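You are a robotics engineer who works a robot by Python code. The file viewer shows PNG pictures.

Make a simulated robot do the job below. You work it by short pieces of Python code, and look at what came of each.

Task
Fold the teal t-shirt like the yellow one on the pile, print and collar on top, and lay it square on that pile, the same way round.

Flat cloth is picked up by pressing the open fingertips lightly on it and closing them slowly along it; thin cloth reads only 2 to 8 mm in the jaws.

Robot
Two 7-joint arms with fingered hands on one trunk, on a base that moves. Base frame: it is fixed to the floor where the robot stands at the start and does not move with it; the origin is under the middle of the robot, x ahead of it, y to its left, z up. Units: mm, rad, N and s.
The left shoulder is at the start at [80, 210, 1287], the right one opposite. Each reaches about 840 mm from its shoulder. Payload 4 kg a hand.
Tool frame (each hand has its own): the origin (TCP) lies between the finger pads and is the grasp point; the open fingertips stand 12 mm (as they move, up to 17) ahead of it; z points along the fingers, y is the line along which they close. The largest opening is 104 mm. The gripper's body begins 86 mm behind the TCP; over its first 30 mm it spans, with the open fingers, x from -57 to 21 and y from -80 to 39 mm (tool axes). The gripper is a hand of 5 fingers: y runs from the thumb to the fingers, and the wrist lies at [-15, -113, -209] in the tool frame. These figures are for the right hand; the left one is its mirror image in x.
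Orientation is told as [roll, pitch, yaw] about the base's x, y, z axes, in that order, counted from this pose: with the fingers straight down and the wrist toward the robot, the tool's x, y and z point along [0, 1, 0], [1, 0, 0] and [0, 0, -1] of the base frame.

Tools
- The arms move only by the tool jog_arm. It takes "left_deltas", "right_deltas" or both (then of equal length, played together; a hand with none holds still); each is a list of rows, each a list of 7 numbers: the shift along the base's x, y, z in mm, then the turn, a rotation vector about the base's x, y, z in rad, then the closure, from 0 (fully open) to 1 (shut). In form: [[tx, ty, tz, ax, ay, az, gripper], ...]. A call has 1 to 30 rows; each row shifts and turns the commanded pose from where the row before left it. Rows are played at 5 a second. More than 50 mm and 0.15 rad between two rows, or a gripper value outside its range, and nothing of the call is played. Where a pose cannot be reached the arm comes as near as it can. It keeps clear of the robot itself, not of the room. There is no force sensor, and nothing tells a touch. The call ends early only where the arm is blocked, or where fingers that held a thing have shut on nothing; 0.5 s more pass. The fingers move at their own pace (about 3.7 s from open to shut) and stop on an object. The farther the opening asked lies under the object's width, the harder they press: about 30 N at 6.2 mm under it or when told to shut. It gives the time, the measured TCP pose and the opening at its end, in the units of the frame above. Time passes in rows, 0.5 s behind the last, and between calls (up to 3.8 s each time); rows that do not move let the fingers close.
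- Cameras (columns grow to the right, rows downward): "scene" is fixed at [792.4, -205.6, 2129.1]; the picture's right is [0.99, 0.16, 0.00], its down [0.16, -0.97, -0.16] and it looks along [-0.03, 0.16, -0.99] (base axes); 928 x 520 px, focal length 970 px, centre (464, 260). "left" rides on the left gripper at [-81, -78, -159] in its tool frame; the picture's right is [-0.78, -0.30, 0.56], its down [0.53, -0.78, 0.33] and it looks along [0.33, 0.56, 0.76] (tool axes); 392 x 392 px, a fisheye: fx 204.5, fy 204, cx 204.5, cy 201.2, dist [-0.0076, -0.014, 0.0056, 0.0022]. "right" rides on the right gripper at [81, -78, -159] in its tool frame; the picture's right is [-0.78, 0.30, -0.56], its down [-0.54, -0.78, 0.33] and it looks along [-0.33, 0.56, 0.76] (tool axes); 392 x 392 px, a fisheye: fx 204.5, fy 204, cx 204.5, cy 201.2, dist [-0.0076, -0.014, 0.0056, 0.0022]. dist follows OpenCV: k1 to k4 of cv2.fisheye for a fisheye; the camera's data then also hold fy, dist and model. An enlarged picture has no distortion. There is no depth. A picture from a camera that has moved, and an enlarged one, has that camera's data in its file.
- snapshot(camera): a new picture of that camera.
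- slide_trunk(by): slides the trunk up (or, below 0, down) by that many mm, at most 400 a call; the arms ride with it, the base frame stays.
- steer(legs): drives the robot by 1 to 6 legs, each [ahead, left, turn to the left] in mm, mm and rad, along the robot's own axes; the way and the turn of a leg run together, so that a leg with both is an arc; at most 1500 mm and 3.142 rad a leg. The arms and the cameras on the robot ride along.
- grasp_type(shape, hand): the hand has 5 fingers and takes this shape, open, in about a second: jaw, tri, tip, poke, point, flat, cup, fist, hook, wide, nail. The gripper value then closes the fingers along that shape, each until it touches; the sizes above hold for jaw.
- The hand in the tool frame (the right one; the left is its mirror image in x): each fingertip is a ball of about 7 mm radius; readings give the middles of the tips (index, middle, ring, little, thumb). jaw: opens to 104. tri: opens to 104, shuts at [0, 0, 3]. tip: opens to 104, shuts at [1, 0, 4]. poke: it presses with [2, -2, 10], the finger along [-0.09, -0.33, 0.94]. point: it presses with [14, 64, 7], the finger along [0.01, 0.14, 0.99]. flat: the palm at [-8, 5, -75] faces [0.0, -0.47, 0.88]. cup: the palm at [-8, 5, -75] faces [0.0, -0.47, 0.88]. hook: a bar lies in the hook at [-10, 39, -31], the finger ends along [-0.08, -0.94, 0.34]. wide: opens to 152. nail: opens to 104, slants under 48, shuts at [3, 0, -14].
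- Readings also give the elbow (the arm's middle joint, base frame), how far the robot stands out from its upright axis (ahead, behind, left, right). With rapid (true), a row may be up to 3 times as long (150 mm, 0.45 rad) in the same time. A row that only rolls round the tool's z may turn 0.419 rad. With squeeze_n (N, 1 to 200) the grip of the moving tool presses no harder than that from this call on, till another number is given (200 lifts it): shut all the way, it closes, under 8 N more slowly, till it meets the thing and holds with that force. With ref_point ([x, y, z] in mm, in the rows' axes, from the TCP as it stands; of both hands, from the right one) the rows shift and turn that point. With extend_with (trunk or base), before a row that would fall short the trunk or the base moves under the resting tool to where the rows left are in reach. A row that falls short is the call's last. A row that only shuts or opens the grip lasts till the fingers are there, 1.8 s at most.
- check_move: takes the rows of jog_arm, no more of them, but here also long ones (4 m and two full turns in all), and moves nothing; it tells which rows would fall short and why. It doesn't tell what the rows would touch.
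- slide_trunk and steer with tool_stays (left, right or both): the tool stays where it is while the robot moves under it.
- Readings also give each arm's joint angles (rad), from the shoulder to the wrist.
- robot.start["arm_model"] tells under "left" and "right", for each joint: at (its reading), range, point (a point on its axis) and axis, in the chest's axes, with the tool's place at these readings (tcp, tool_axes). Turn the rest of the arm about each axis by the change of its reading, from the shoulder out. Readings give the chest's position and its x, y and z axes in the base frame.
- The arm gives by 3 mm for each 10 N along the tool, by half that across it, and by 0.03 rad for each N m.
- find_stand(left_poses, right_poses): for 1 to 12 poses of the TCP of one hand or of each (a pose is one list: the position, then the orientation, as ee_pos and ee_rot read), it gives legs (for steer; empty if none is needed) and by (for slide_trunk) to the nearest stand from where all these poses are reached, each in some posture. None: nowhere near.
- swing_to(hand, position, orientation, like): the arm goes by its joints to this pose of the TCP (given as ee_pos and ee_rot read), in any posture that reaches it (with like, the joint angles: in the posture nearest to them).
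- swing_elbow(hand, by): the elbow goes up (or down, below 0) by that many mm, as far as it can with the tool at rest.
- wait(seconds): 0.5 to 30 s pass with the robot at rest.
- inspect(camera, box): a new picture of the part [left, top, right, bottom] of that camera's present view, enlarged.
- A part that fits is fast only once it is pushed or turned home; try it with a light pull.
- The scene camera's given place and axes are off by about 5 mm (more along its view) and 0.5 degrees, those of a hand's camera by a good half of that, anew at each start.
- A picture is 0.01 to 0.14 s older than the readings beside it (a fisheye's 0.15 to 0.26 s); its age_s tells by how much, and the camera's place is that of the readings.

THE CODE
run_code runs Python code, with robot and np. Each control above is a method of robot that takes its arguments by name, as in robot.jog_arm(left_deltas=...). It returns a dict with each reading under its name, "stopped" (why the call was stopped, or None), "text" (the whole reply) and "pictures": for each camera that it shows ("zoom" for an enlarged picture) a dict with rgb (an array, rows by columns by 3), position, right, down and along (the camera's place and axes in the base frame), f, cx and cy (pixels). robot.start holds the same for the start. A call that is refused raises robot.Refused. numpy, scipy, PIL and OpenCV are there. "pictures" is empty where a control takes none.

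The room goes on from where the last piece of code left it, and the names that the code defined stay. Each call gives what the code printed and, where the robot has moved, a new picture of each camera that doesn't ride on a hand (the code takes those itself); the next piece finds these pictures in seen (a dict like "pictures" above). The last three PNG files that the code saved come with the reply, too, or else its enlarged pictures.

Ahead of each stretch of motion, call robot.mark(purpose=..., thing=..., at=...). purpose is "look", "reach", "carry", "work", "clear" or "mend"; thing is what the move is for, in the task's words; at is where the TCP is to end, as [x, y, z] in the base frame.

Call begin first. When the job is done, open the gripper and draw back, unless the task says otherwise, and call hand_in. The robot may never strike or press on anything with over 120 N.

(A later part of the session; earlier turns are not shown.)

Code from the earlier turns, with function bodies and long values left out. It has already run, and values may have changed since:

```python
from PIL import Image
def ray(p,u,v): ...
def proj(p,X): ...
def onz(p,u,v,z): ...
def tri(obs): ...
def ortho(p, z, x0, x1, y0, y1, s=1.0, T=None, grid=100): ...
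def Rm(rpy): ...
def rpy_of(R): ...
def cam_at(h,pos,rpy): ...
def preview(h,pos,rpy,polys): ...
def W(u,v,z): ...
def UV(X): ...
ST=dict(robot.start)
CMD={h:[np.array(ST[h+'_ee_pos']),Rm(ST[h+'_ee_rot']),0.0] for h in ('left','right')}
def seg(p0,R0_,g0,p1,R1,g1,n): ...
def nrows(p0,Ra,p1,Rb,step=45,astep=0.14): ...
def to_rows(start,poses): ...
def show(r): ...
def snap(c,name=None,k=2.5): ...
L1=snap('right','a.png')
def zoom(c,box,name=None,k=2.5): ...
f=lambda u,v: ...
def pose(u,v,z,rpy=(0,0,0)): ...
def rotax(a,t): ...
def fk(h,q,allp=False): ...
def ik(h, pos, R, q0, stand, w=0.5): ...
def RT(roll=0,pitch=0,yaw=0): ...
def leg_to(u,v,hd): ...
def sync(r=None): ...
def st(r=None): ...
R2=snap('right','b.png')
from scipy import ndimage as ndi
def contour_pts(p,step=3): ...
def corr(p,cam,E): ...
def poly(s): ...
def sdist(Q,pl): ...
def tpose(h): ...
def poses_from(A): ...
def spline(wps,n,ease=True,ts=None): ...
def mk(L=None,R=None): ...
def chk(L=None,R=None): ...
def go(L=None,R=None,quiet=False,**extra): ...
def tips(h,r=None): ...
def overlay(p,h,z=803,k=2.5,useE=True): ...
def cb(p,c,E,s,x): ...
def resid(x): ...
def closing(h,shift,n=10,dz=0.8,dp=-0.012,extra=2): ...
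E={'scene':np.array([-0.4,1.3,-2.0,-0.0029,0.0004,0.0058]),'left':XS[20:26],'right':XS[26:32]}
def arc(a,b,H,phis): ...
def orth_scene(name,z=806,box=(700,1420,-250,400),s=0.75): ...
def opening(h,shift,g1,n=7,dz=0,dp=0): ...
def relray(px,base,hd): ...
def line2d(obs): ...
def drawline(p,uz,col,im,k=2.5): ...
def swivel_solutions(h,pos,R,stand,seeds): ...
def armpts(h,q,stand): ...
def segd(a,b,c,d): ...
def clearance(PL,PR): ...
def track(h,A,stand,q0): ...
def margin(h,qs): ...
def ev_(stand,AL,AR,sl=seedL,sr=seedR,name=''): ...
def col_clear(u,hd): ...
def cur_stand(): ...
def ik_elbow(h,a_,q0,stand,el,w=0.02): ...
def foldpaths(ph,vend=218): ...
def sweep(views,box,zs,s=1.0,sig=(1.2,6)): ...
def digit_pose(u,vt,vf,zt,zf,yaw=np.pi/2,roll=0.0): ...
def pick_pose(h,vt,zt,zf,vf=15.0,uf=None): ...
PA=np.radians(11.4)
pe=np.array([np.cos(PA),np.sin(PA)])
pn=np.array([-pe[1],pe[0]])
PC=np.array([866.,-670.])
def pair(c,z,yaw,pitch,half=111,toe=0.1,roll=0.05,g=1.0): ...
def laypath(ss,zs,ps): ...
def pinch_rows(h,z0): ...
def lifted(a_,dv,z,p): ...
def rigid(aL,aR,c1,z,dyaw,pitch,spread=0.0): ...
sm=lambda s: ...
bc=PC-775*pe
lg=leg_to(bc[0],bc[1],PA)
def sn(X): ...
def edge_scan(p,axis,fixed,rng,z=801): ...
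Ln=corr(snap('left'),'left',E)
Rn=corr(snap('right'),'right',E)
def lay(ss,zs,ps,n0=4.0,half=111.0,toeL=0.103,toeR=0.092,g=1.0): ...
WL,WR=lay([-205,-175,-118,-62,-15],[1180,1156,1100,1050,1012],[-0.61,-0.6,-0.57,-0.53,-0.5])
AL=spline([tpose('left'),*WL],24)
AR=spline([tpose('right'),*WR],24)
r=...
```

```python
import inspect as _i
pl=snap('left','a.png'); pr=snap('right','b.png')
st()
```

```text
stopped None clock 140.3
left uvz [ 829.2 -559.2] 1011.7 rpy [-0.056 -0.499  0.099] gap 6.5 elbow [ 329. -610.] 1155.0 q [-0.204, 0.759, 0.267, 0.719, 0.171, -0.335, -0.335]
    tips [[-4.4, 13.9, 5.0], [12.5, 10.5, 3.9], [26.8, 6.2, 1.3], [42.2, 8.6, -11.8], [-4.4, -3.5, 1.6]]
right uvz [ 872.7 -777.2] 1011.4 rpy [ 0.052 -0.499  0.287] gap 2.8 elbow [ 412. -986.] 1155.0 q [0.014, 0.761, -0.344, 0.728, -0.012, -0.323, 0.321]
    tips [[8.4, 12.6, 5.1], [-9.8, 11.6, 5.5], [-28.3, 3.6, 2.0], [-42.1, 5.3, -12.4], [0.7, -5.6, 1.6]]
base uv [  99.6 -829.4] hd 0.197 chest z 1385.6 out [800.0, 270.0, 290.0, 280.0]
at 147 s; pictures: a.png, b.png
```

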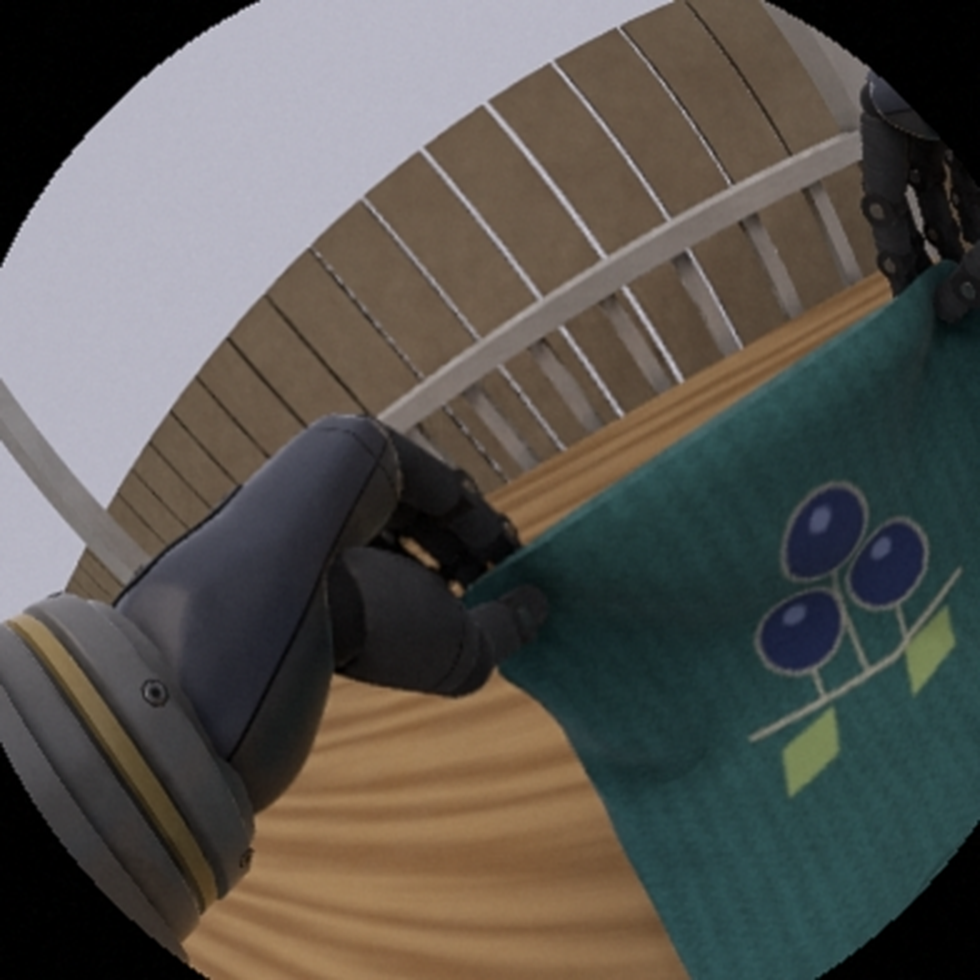

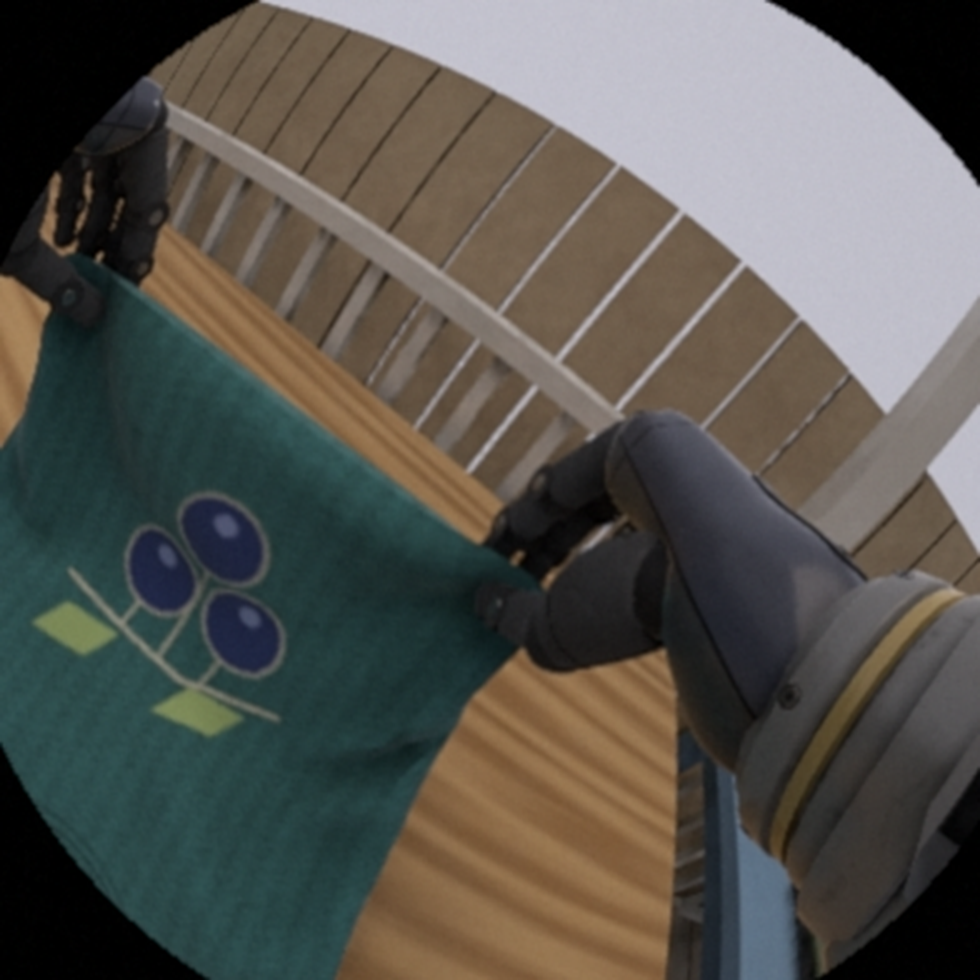

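```python
zl=zoom('left',[230,230,392,392],'a.png'); zr=zoom('right',[0,230,162,392],'b.png')
print(zl['rgb'].shape, zl['f'], zl['cx'], zl['cy'])
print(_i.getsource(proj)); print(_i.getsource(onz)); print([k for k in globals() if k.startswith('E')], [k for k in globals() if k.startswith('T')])
```

```text
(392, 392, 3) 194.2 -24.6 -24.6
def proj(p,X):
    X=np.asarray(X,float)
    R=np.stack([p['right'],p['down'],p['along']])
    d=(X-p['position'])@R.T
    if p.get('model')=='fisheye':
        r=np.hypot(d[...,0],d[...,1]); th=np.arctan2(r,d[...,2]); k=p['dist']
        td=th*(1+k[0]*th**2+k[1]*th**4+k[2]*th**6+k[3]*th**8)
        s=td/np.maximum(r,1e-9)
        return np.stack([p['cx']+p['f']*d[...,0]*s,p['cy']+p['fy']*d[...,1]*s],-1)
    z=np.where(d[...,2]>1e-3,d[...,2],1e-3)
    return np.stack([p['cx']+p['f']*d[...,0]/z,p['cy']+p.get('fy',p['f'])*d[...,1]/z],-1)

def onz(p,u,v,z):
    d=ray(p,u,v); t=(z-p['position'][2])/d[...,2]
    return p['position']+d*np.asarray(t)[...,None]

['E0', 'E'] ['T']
at 152 s; pictures: a.png, b.png
```

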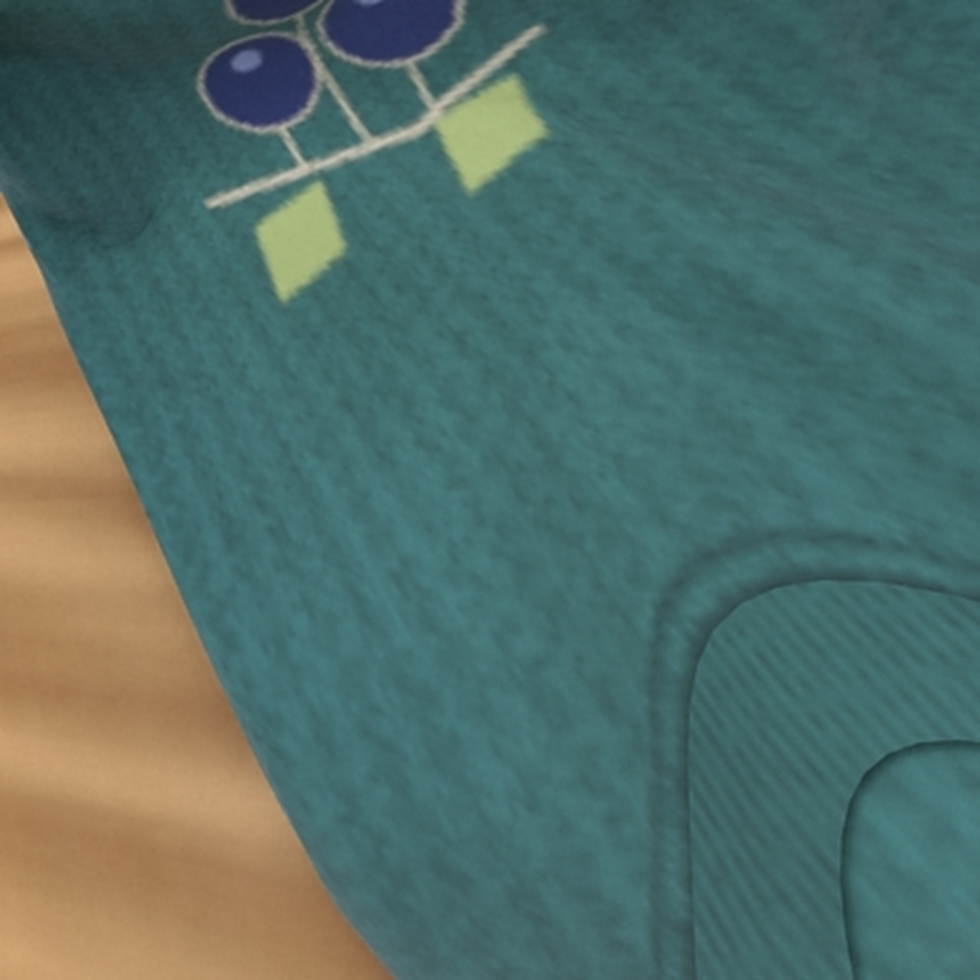

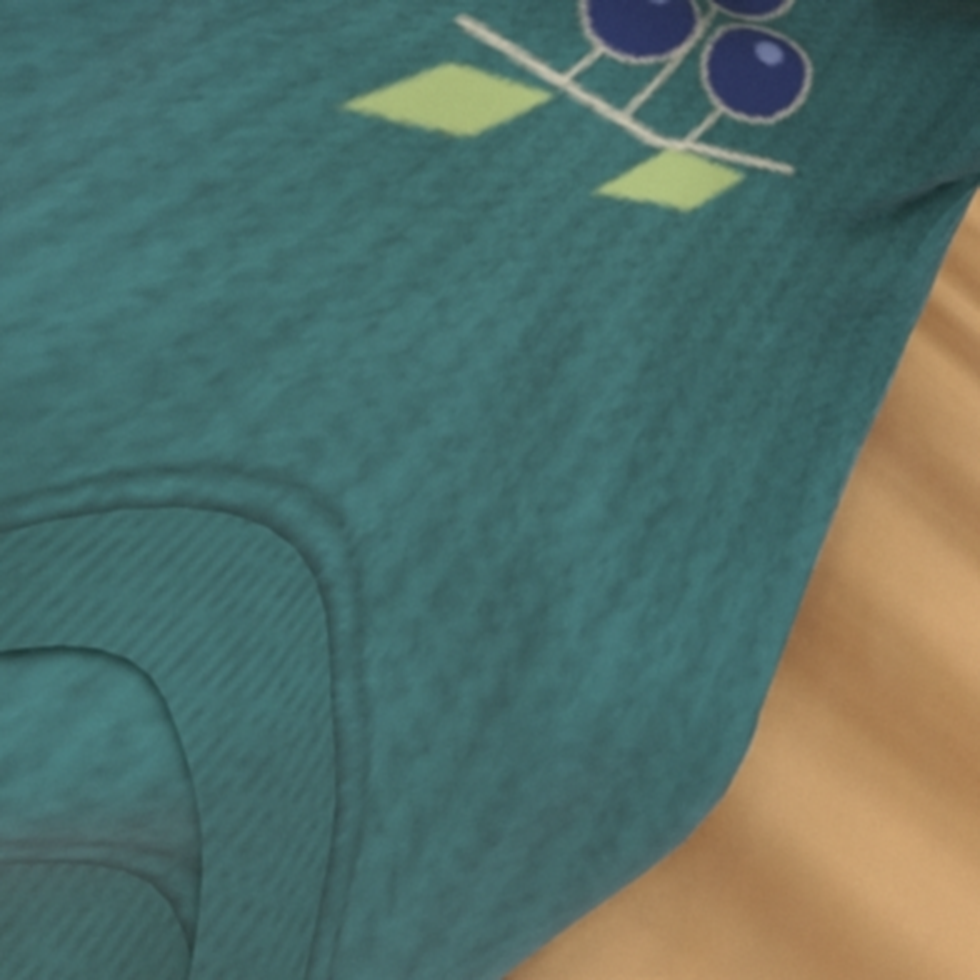

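```python
TP=(W(PC[0],PC[1],0), W(pe[0],pe[1],0)-W(0,0,0), W(pn[0],pn[1],0)-W(0,0,0))
zl=zoom('left',[150,200,392,392]); zr=zoom('right',[0,200,242,392])
ims=[]
for p,c in ((zl,'left'),(zr,'right')):
    print(p['f'],p['cx'],p['cy'],p['rgb'].shape)
    ims.append(ortho(corr(p,c,E),842,-260,0,-200,200,0.5,TP,50))
Image.fromarray(np.vstack(ims)).save('a.png')
zl2=zoom('left',[330,330,392,392]); zr2=zoom('right',[0,330,62,392])
ims=[]
for p,c in ((zl2,'left'),(zr2,'right')):
    print(p['f'],p['cx'],p['cy'],p['rgb'].shape)
    ims.append(ortho(corr(p,c,E),842,-260,0,-200,200,0.5,TP,50))
Image.fromarray(np.vstack(ims)).save('b.png')
```

```text
153.2 63.3 63.3 (392, 392, 3)
161.8 346.8 44.8 (392, 392, 3)
305.4 -263.2 -263.2 (392, 392, 3)
326.5 699.8 -308.3 (392, 392, 3)
at 158 s; pictures: a.png, b.png
```

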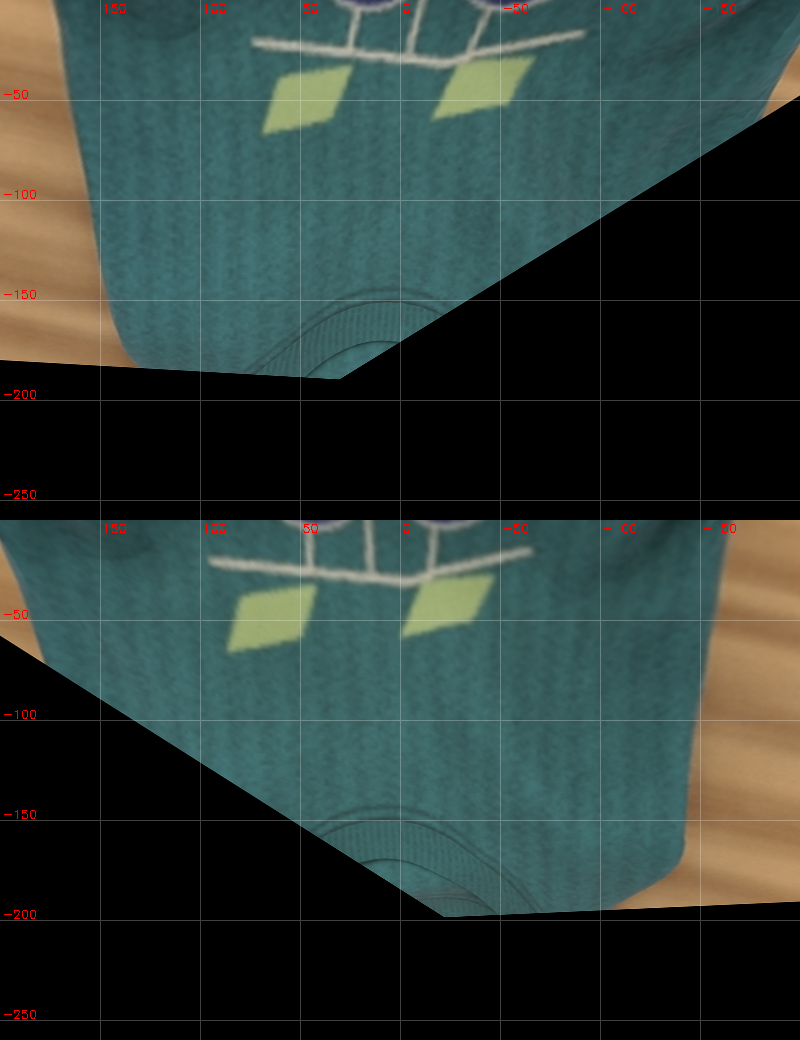

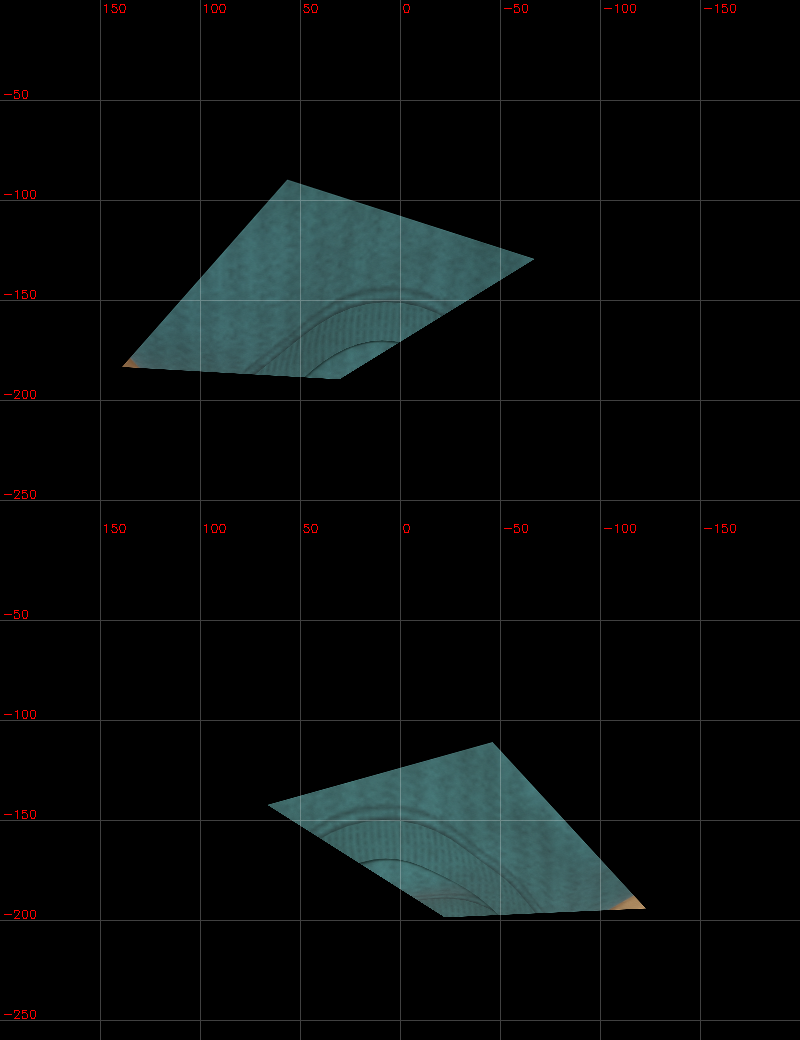

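```python
zl_before,zr_before=zl,zr
endp=W(*(PC+150*pe+4*pn+111*pn),855)
robot.mark(purpose="carry",thing="the folded teal t-shirt, onto the pile",at=[float(x) for x in endp])
r=robot.steer(legs=[[310,0,0]],tool_stays='both')
print(r['stopped']); 
ST.update(r); st(r)
for h in ('left','right'):
    print(h,sn(np.array(r[h+'_ee_pos'])).round(1), (np.array(r[h+'_ee_pos'])-CMD[h][0]).round(1))
pl=snap('left','a.png'); pr=snap('right','b.png')
zl=zoom('left',[150,200,392,392]); zr=zoom('right',[0,200,242,392])
ims=[ortho(corr(p,c,E),842,-260,0,-200,200,0.5,TP,50) for p,c in ((zl,'left'),(zr,'right'))]
Image.fromarray(np.vstack(ims)).save('c.png')
```

```text
None
stopped None clock 165.4
left uvz [ 829.3 -559. ] 1011.3 rpy [-0.056 -0.499  0.099] gap 6.5 elbow [ 332. -510.] 1107.0 q [-0.522, -0.323, 0.188, 1.93, -0.312, -0.503, 0.463]
    tips [[-4.4, 13.9, 5.0], [12.5, 10.5, 3.9], [26.8, 6.2, 1.3], [42.2, 8.6, -11.8], [-4.4, -3.5, 1.6]]
right uvz [ 873.5 -776.9] 1012.1 rpy [ 0.054 -0.501  0.286] gap 2.8 elbow [ 409. -966.] 1109.0 q [0.148, -0.337, -0.34, 1.93, -0.19, -0.464, 0.14]
    tips [[8.4, 12.6, 5.1], [-9.8, 11.6, 5.5], [-28.3, 3.6, 2.0], [-42.1, 5.3, -12.4], [0.7, -5.6, 1.6]]
base uv [ 404.3 -762.2] hd 0.205 chest z 1385.5 out [490.0, 270.0, 320.0, 280.0]
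left [-14.  116.1] [ 1.   1.1 -0.7]
right [ -13.7 -106.3] [1.3 0.8 0.1]
at 166 s; pictures: scene, a.png, b.png, c.png
```

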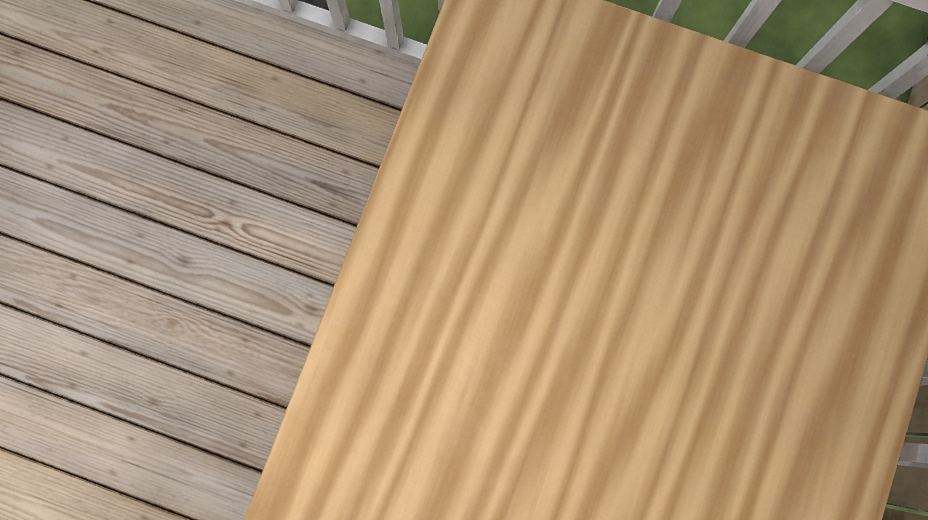

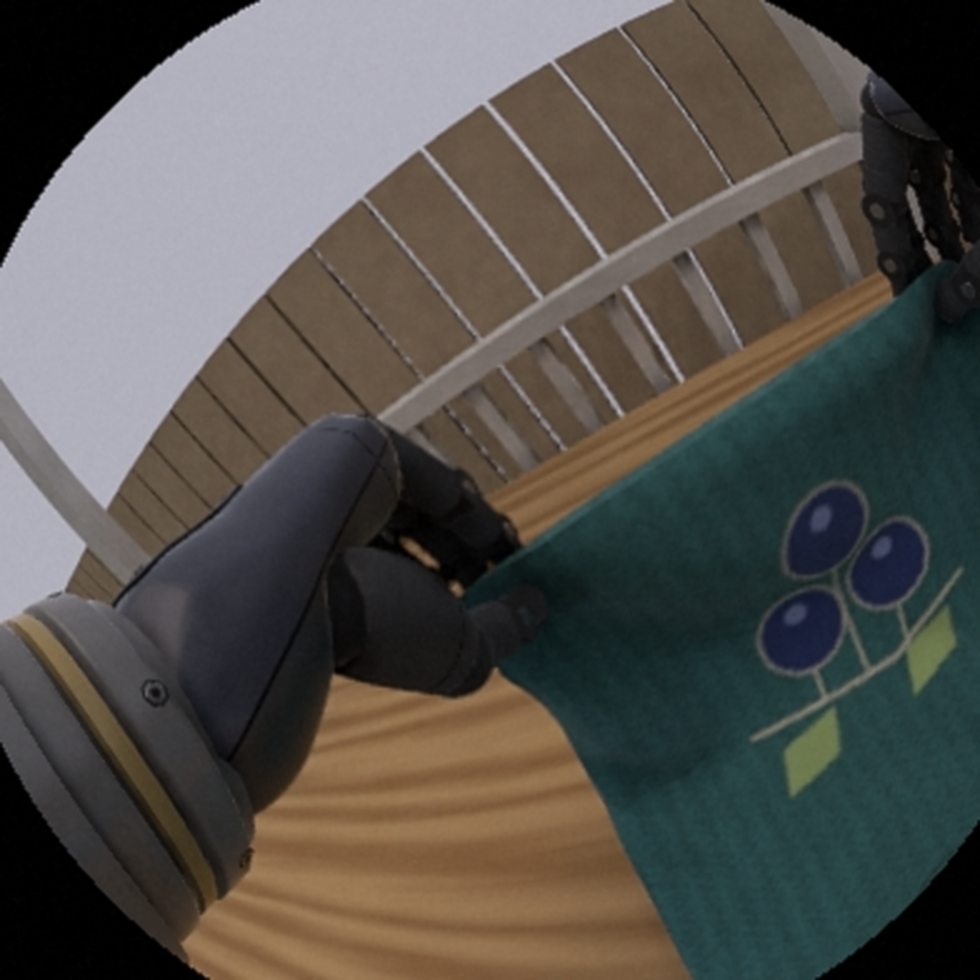

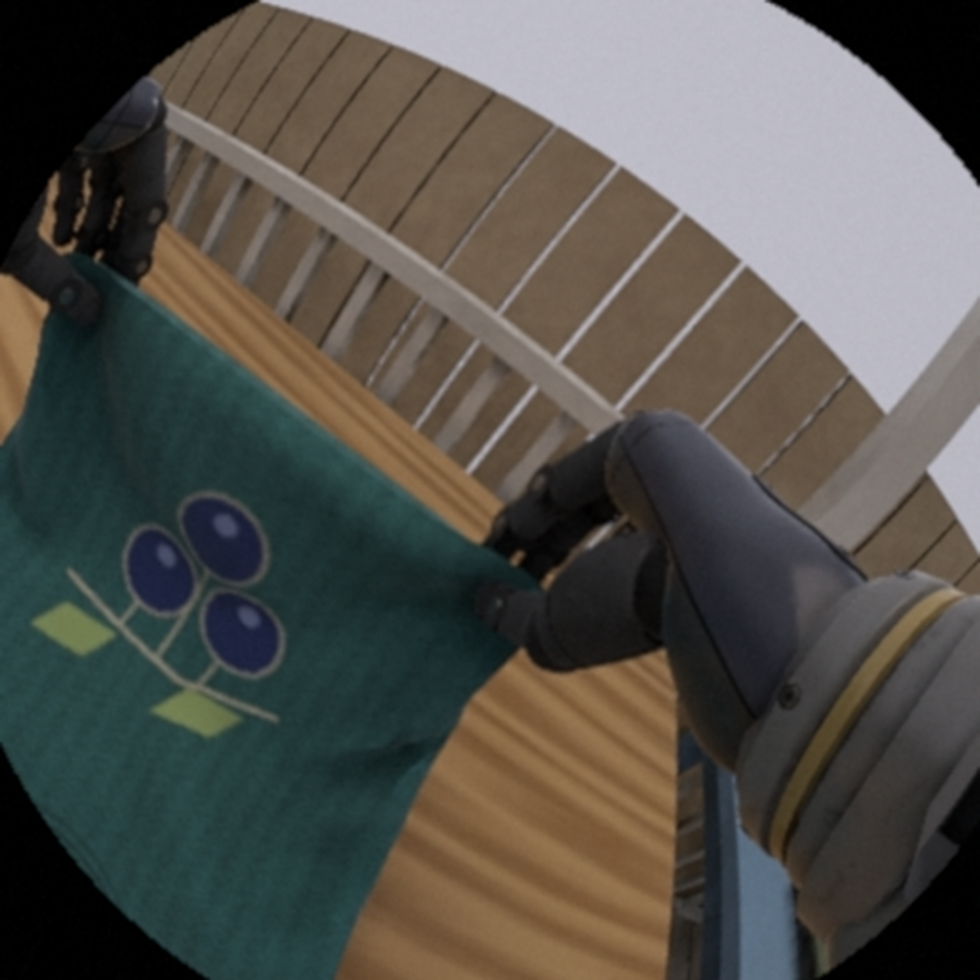

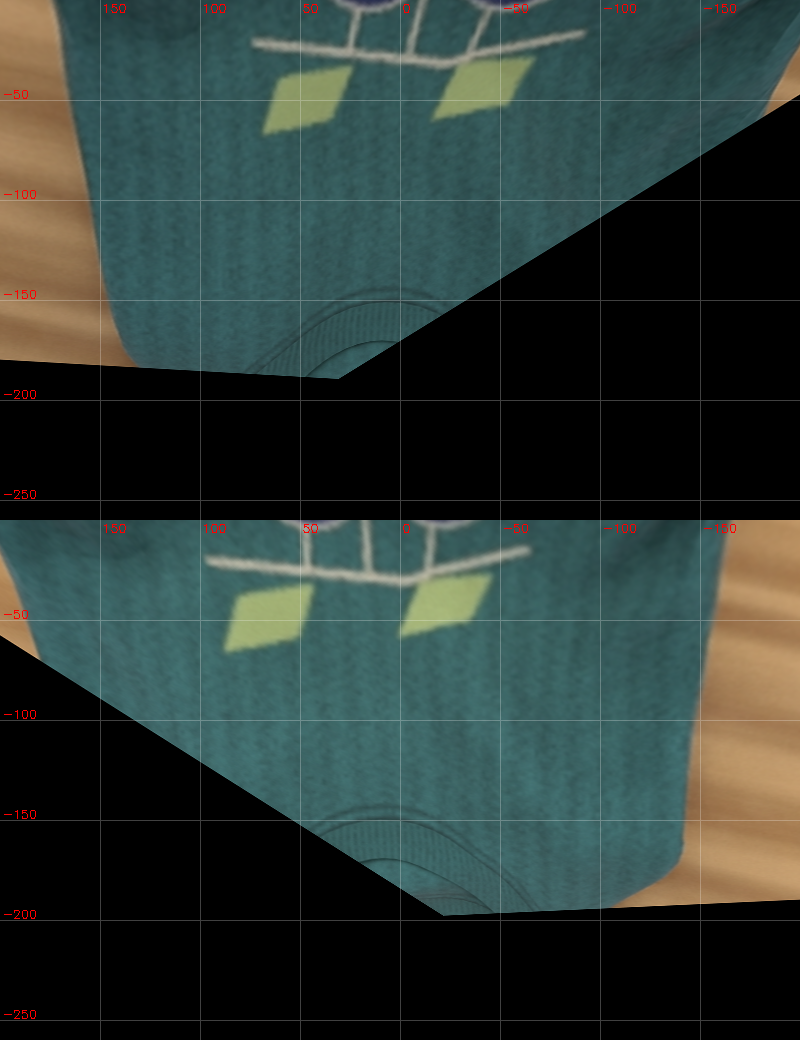

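```python
w=spline([[-15,0,1012,0,-0.5,0],[18,0,1008,0,-0.35,0],[50,0,998,0,-0.2,0]],9)
L,R=lay(w[:,0],w[:,2],w[:,4])
r=chk(L,R)
def look2(z=842,s0=-260,s1=60,sc=0.5):
    global pl,pr,zl,zr
    pl=snap('left','a.png'); pr=snap('right','b.png')
    zl=zoom('left',[150,200,392,392]); zr=zoom('right',[0,200,242,392])
    ims=[ortho(corr(p,c,E),z,s0,s1,-200,200,sc,TP,50) for p,c in ((zl,'left'),(zr,'right'))]
    Image.fromarray(np.hstack(ims)).save('c.png')
if 'every row is in reach' in r['text']:
    go(L,R); look2()
```

```text
left_deltas 9 max step 9.3 0.042
right_deltas 9 max step 9.3 0.042
every row is in reach
left fingertips at the last pose, as now bent (base frame): [[789.0, -710.0, 996.0], [788.0, -693.0, 995.0], [784.0, -678.0, 996.0], [785.0, -662.0, 1009.0], [771.0, -708.0, 996.0]]
right fingertips at the last pose, as now bent (base frame): [[789.0, -917.0, 996.0], [791.0, -935.0, 995.0], [784.0, -954.0, 996.0], [785.0, -969.0, 1009.0], [772.0, -926.0, 995.0]]
stopped None clock 167.8
left uvz [ 893.  -546.2] 997.4 rpy [-0.052 -0.197  0.094] gap 6.5 elbow [ 452. -553.] 1085.0 q [-0.52, 0.11, 0.368, 1.723, -0.023, -0.979, 0.045]
    tips [[-4.4, 13.9, 5.0], [12.5, 10.5, 3.9], [26.8, 6.2, 1.3], [42.2, 8.6, -11.8], [-4.4, -3.5, 1.6]]
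right uvz [ 937.1 -764.2] 997.7 rpy [ 0.052 -0.204  0.291] gap 0.9 elbow [ 539. -959.] 1085.0 q [0.14, 0.105, -0.382, 1.726, -0.059, -0.974, 0.195]
    tips [[4.0, 10.8, 5.4], [-10.3, 11.4, 5.4], [-28.1, 2.3, -0.2], [-43.4, 4.3, -11.6], [1.0, -6.6, 1.6]]
base uv [ 404.2 -762.3] hd 0.205 chest z 1385.5 out [570.0, 270.0, 300.0, 280.0]
left meas-cmd [0.7 1.2] -0.6
right meas-cmd [0.9 0.8] -0.3
at 168 s; pictures: scene, a.png, b.png, c.png
```

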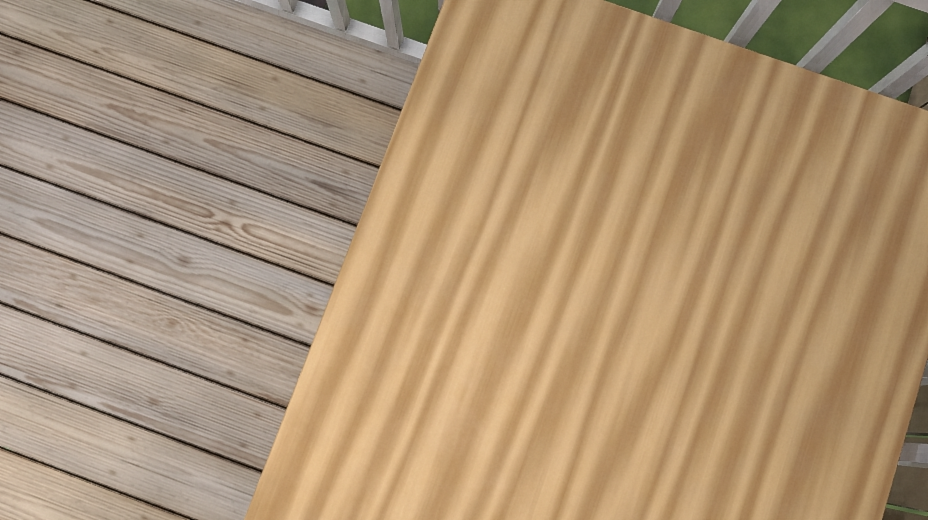

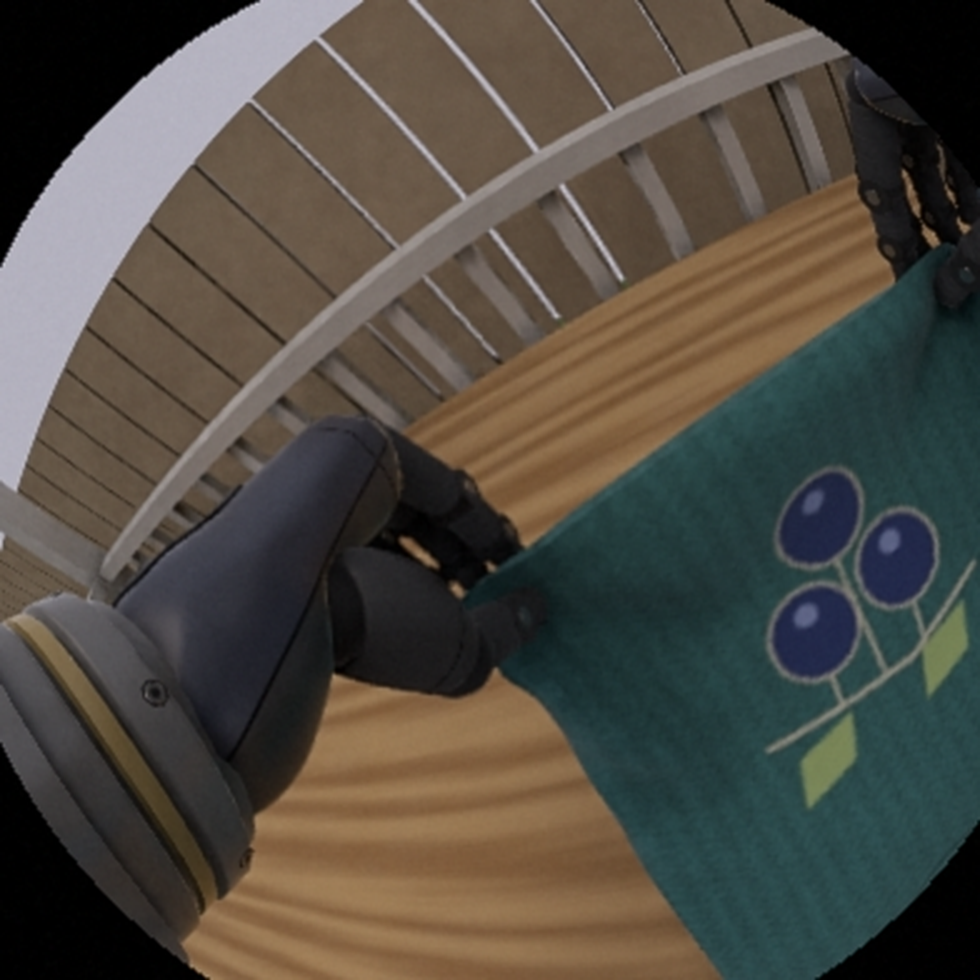

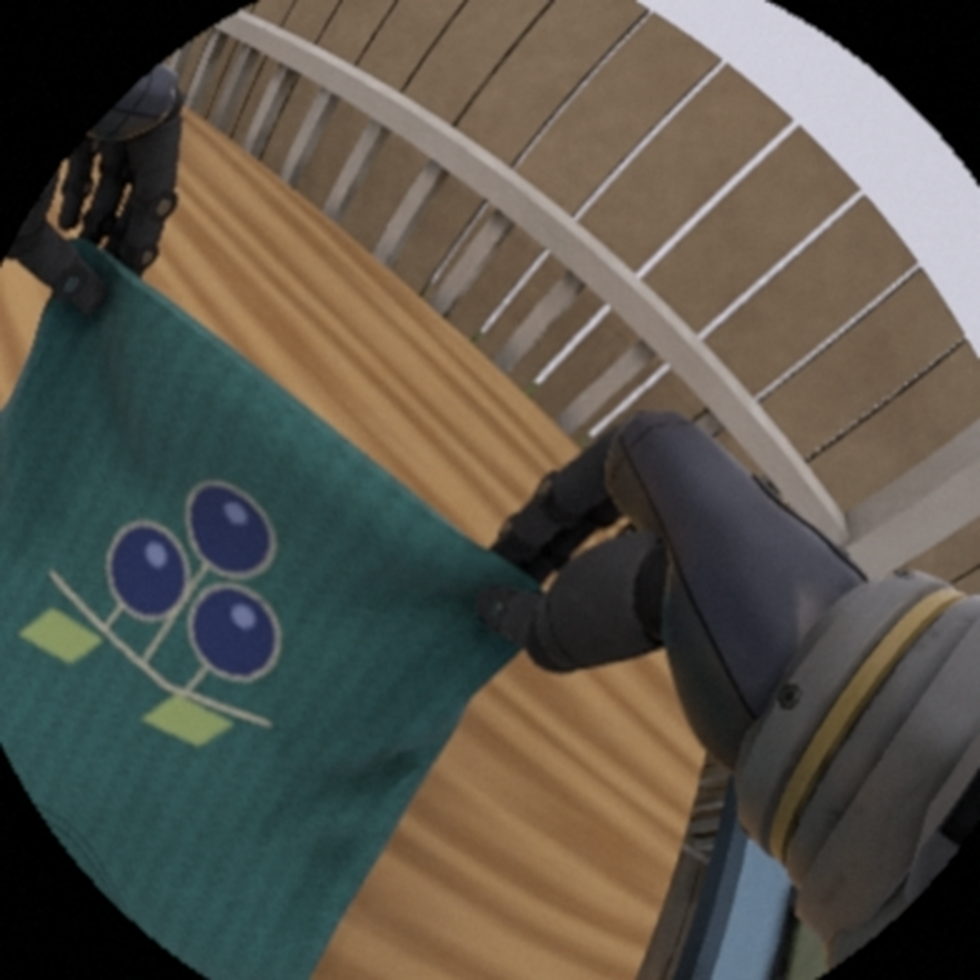

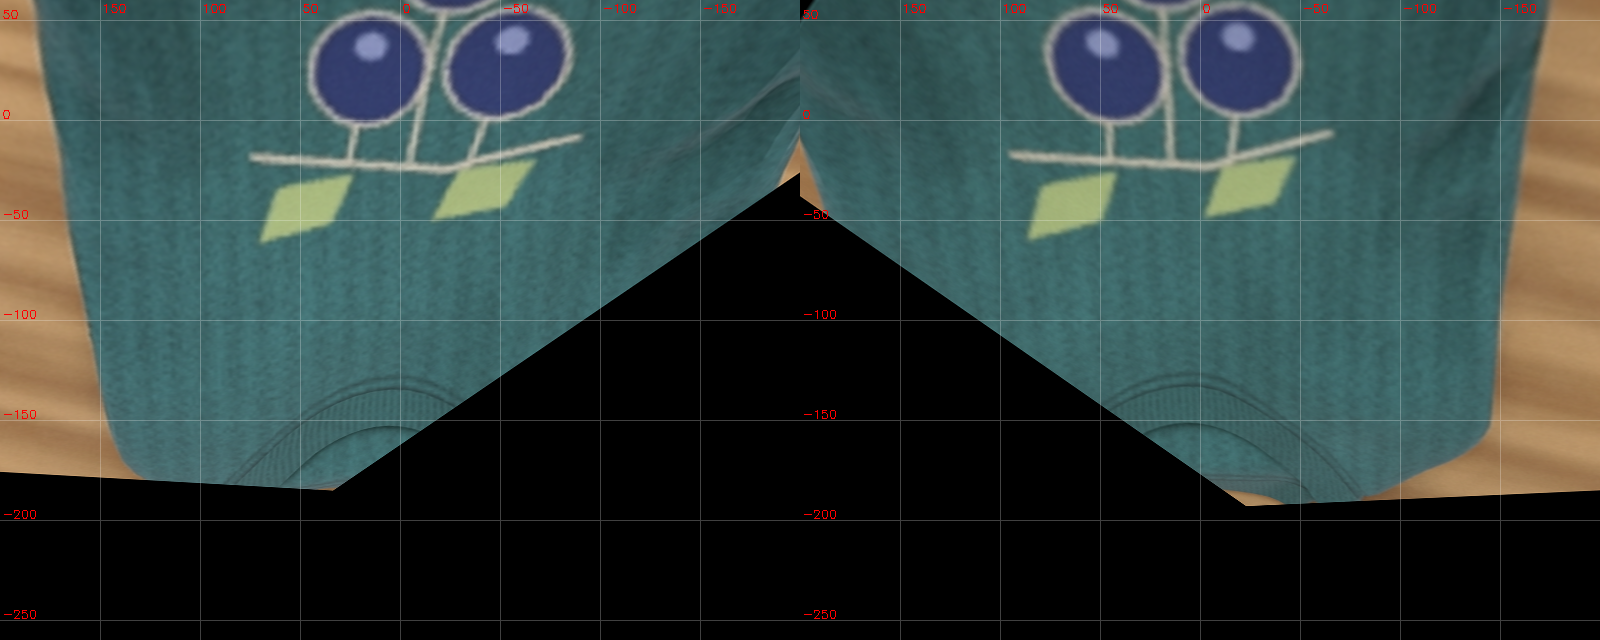

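```python
for pe_ in (0.3,0.2,0.1):
    w=spline([[50,0,998,0,-0.2,0],[85,0,972,0,-0.2+0.28*(pe_+0.2),0],[115,0,928,0,-0.2+0.6*(pe_+0.2),0],[135,0,885,0,-0.2+0.85*(pe_+0.2),0],[144,0,859,0,pe_,0]],16)
    L,R=lay(w[:,0],w[:,2],w[:,4])
    L2,R2=lay([164,175,150],[862,875,950],[pe_,pe_-0.05,0],g=0.66)
    print('pitch',pe_); r=chk(np.vstack([L,L2[:2]]),np.vstack([R,R2[:2]]))
print([ (j['range']) for j in robot.start['arm_model']['right']['joints']] if 'joints' in robot.start['arm_model']['right'] else robot.start['arm_model']['right'])
```

```text
pitch 0.3
left_deltas 18 max step 20.2 0.05
right_deltas 18 max step 20.2 0.05
every row is in reach
left fingertips at the last pose, as now bent (base frame): [[912.0, -709.0, 866.0], [911.0, -692.0, 867.0], [908.0, -676.0, 871.0], [914.0, -661.0, 882.0], [896.0, -706.0, 875.0]]
right fingertips at the last pose, as now bent (base frame): [[911.0, -920.0, 868.0], [913.0, -934.0, 867.0], [907.0, -952.0, 873.0], [913.0, -967.0, 884.0], [896.0, -925.0, 875.0]]
pitch 0.2
left_deltas 18 max step 20.2 0.05
right_deltas 18 max step 20.2 0.05
every row is in reach
left fingertips at the last pose, as now bent (base frame): [[913.0, -709.0, 867.0], [911.0, -692.0, 868.0], [908.0, -676.0, 871.0], [913.0, -661.0, 883.0], [896.0, -706.0, 874.0]]
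right fingertips at the last pose, as now bent (base frame): [[912.0, -919.0, 869.0], [914.0, -934.0, 868.0], [907.0, -952.0, 873.0], [912.0, -968.0, 884.0], [896.0, -925.0, 874.0]]
pitch 0.1
left_deltas 18 max step 20.2 0.05
right_deltas 18 max step 20.2 0.05
every row is in reach
left fingertips at the last pose, as now bent (base frame): [[914.0, -709.0, 869.0], [912.0, -692.0, 869.0], [909.0, -676.0, 872.0], [913.0, -661.0, 884.0], [896.0, -706.0, 874.0]]
right fingertips at the last pose, as now bent (base frame): [[913.0, -919.0, 870.0], [914.0, -934.0, 869.0], [907.0, -952.0, 874.0], [911.0, -968.0, 885.0], [897.0, -925.0, 874.0]]
{'at': [-1.06535, 0.86149, 1.5523, 2.43089, -0.45152, -1.79333, -0.98611], 'range': [[-1.8675, 1.8675], [-1.15192, 2.16421], [-2.56563, 2.56563], [0.03491, 2.56563], [-2.86234, 2.86234], [-2.00713, 2.00713], [-3.00197, 3.00197]], 'point': [[76.9, -210.3, 70.2], [77.1, -210.3, 0.2], [110.3, -150.5, -58.3], [170.1, -1.6, -195.2], [180.3, -81.1, -138.6], [240.4, -246.8, -36.0], [282.8, -246.9, -91.7]], 'axis': [[0.0023, 0.0003, -1.0], [0.875, -0.4842, 0.0019], [0.3689, 0.6641, -0.6502], [-0.2974, -0.5785, -0.7596], [0.2949, -0.8123, 0.5032], [-0.6638, -0.5529, -0.5036], [0.6053, -0.0017, -0.796]], 'slides': [False, False, False, False, False, False, False], 'tcp': [354.8, -232.2, -244.7], 'tool_axes': [[0.0001, 1.0, -0.0021], [1.0, -0.0001, 0.0043], [0.0043, -0.0021, -1.0]]}
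at 168 s; pictures: scene
```

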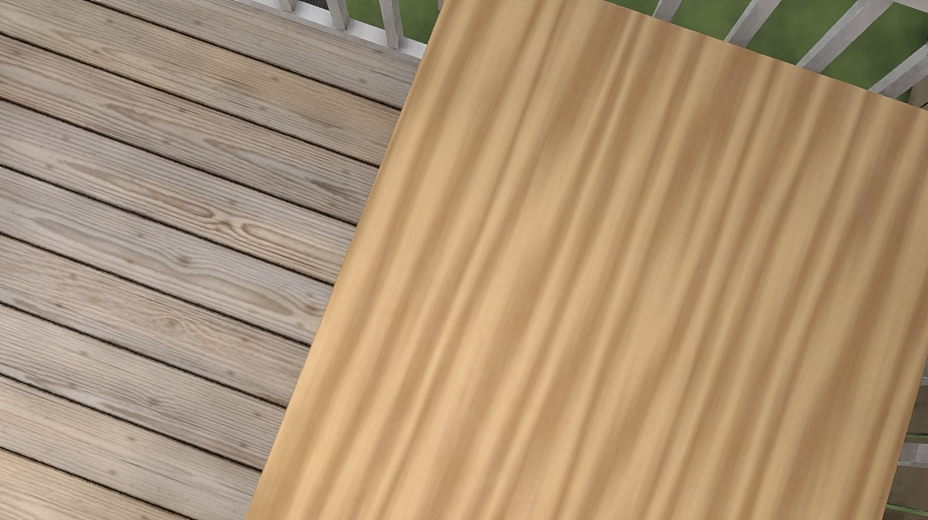

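```python
pe_=0.3
w=spline([[50,0,998,0,-0.2,0],[85,0,972,0,-0.2+0.28*(pe_+0.2),0],[115,0,928,0,-0.2+0.6*(pe_+0.2),0],[134,0,887,0,-0.2+0.85*(pe_+0.2),0],[143,0,862,0,pe_,0]],16)
L,R=lay(w[:,0],w[:,2],w[:,4])
r=chk(L,R)
if 'every row is in reach' in r['text']:
    go(L,R); look2(842,-220,240,0.5)
```

```text
left_deltas 16 max step 13.6 0.04
right_deltas 16 max step 13.6 0.04
every row is in reach
left fingertips at the last pose, as now bent (base frame): [[880.0, -709.0, 853.0], [878.0, -692.0, 854.0], [876.0, -676.0, 857.0], [882.0, -661.0, 868.0], [864.0, -706.0, 862.0]]
right fingertips at the last pose, as now bent (base frame): [[879.0, -920.0, 854.0], [880.0, -935.0, 854.0], [875.0, -953.0, 860.0], [881.0, -968.0, 870.0], [864.0, -926.0, 862.0]]
stopped None clock 171.7
left uvz [ 984.2 -527.8] 862.4 rpy [-0.054  0.297  0.095] gap 6.2 elbow [ 641. -555.] 1163.0 q [-0.236, 0.798, 0.356, 0.51, -0.188, -0.934, -0.061]
    tips [[-5.8, 13.3, 3.6], [12.5, 10.5, 3.9], [26.8, 6.2, 1.3], [42.2, 8.6, -11.8], [-3.8, -4.9, 1.4]]
right uvz [1028.2 -745.3] 862.7 rpy [0.051 0.297 0.284] gap 0.9 elbow [ 721. -909.] 1161.0 q [-0.051, 0.791, -0.332, 0.518, 0.234, -0.935, 0.166]
    tips [[4.0, 10.8, 5.4], [-10.4, 9.8, 5.3], [-28.1, 2.3, -0.2], [-43.4, 4.3, -11.6], [-0.1, -6.5, 1.1]]
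base uv [ 404.2 -762.3] hd 0.205 chest z 1385.6 out [680.0, 270.0, 290.0, 280.0]
left meas-cmd [0.8 1.2] 0.4
right meas-cmd [0.8 1.3] 0.7
at 172 s; pictures: scene, a.png, b.png, c.png
```

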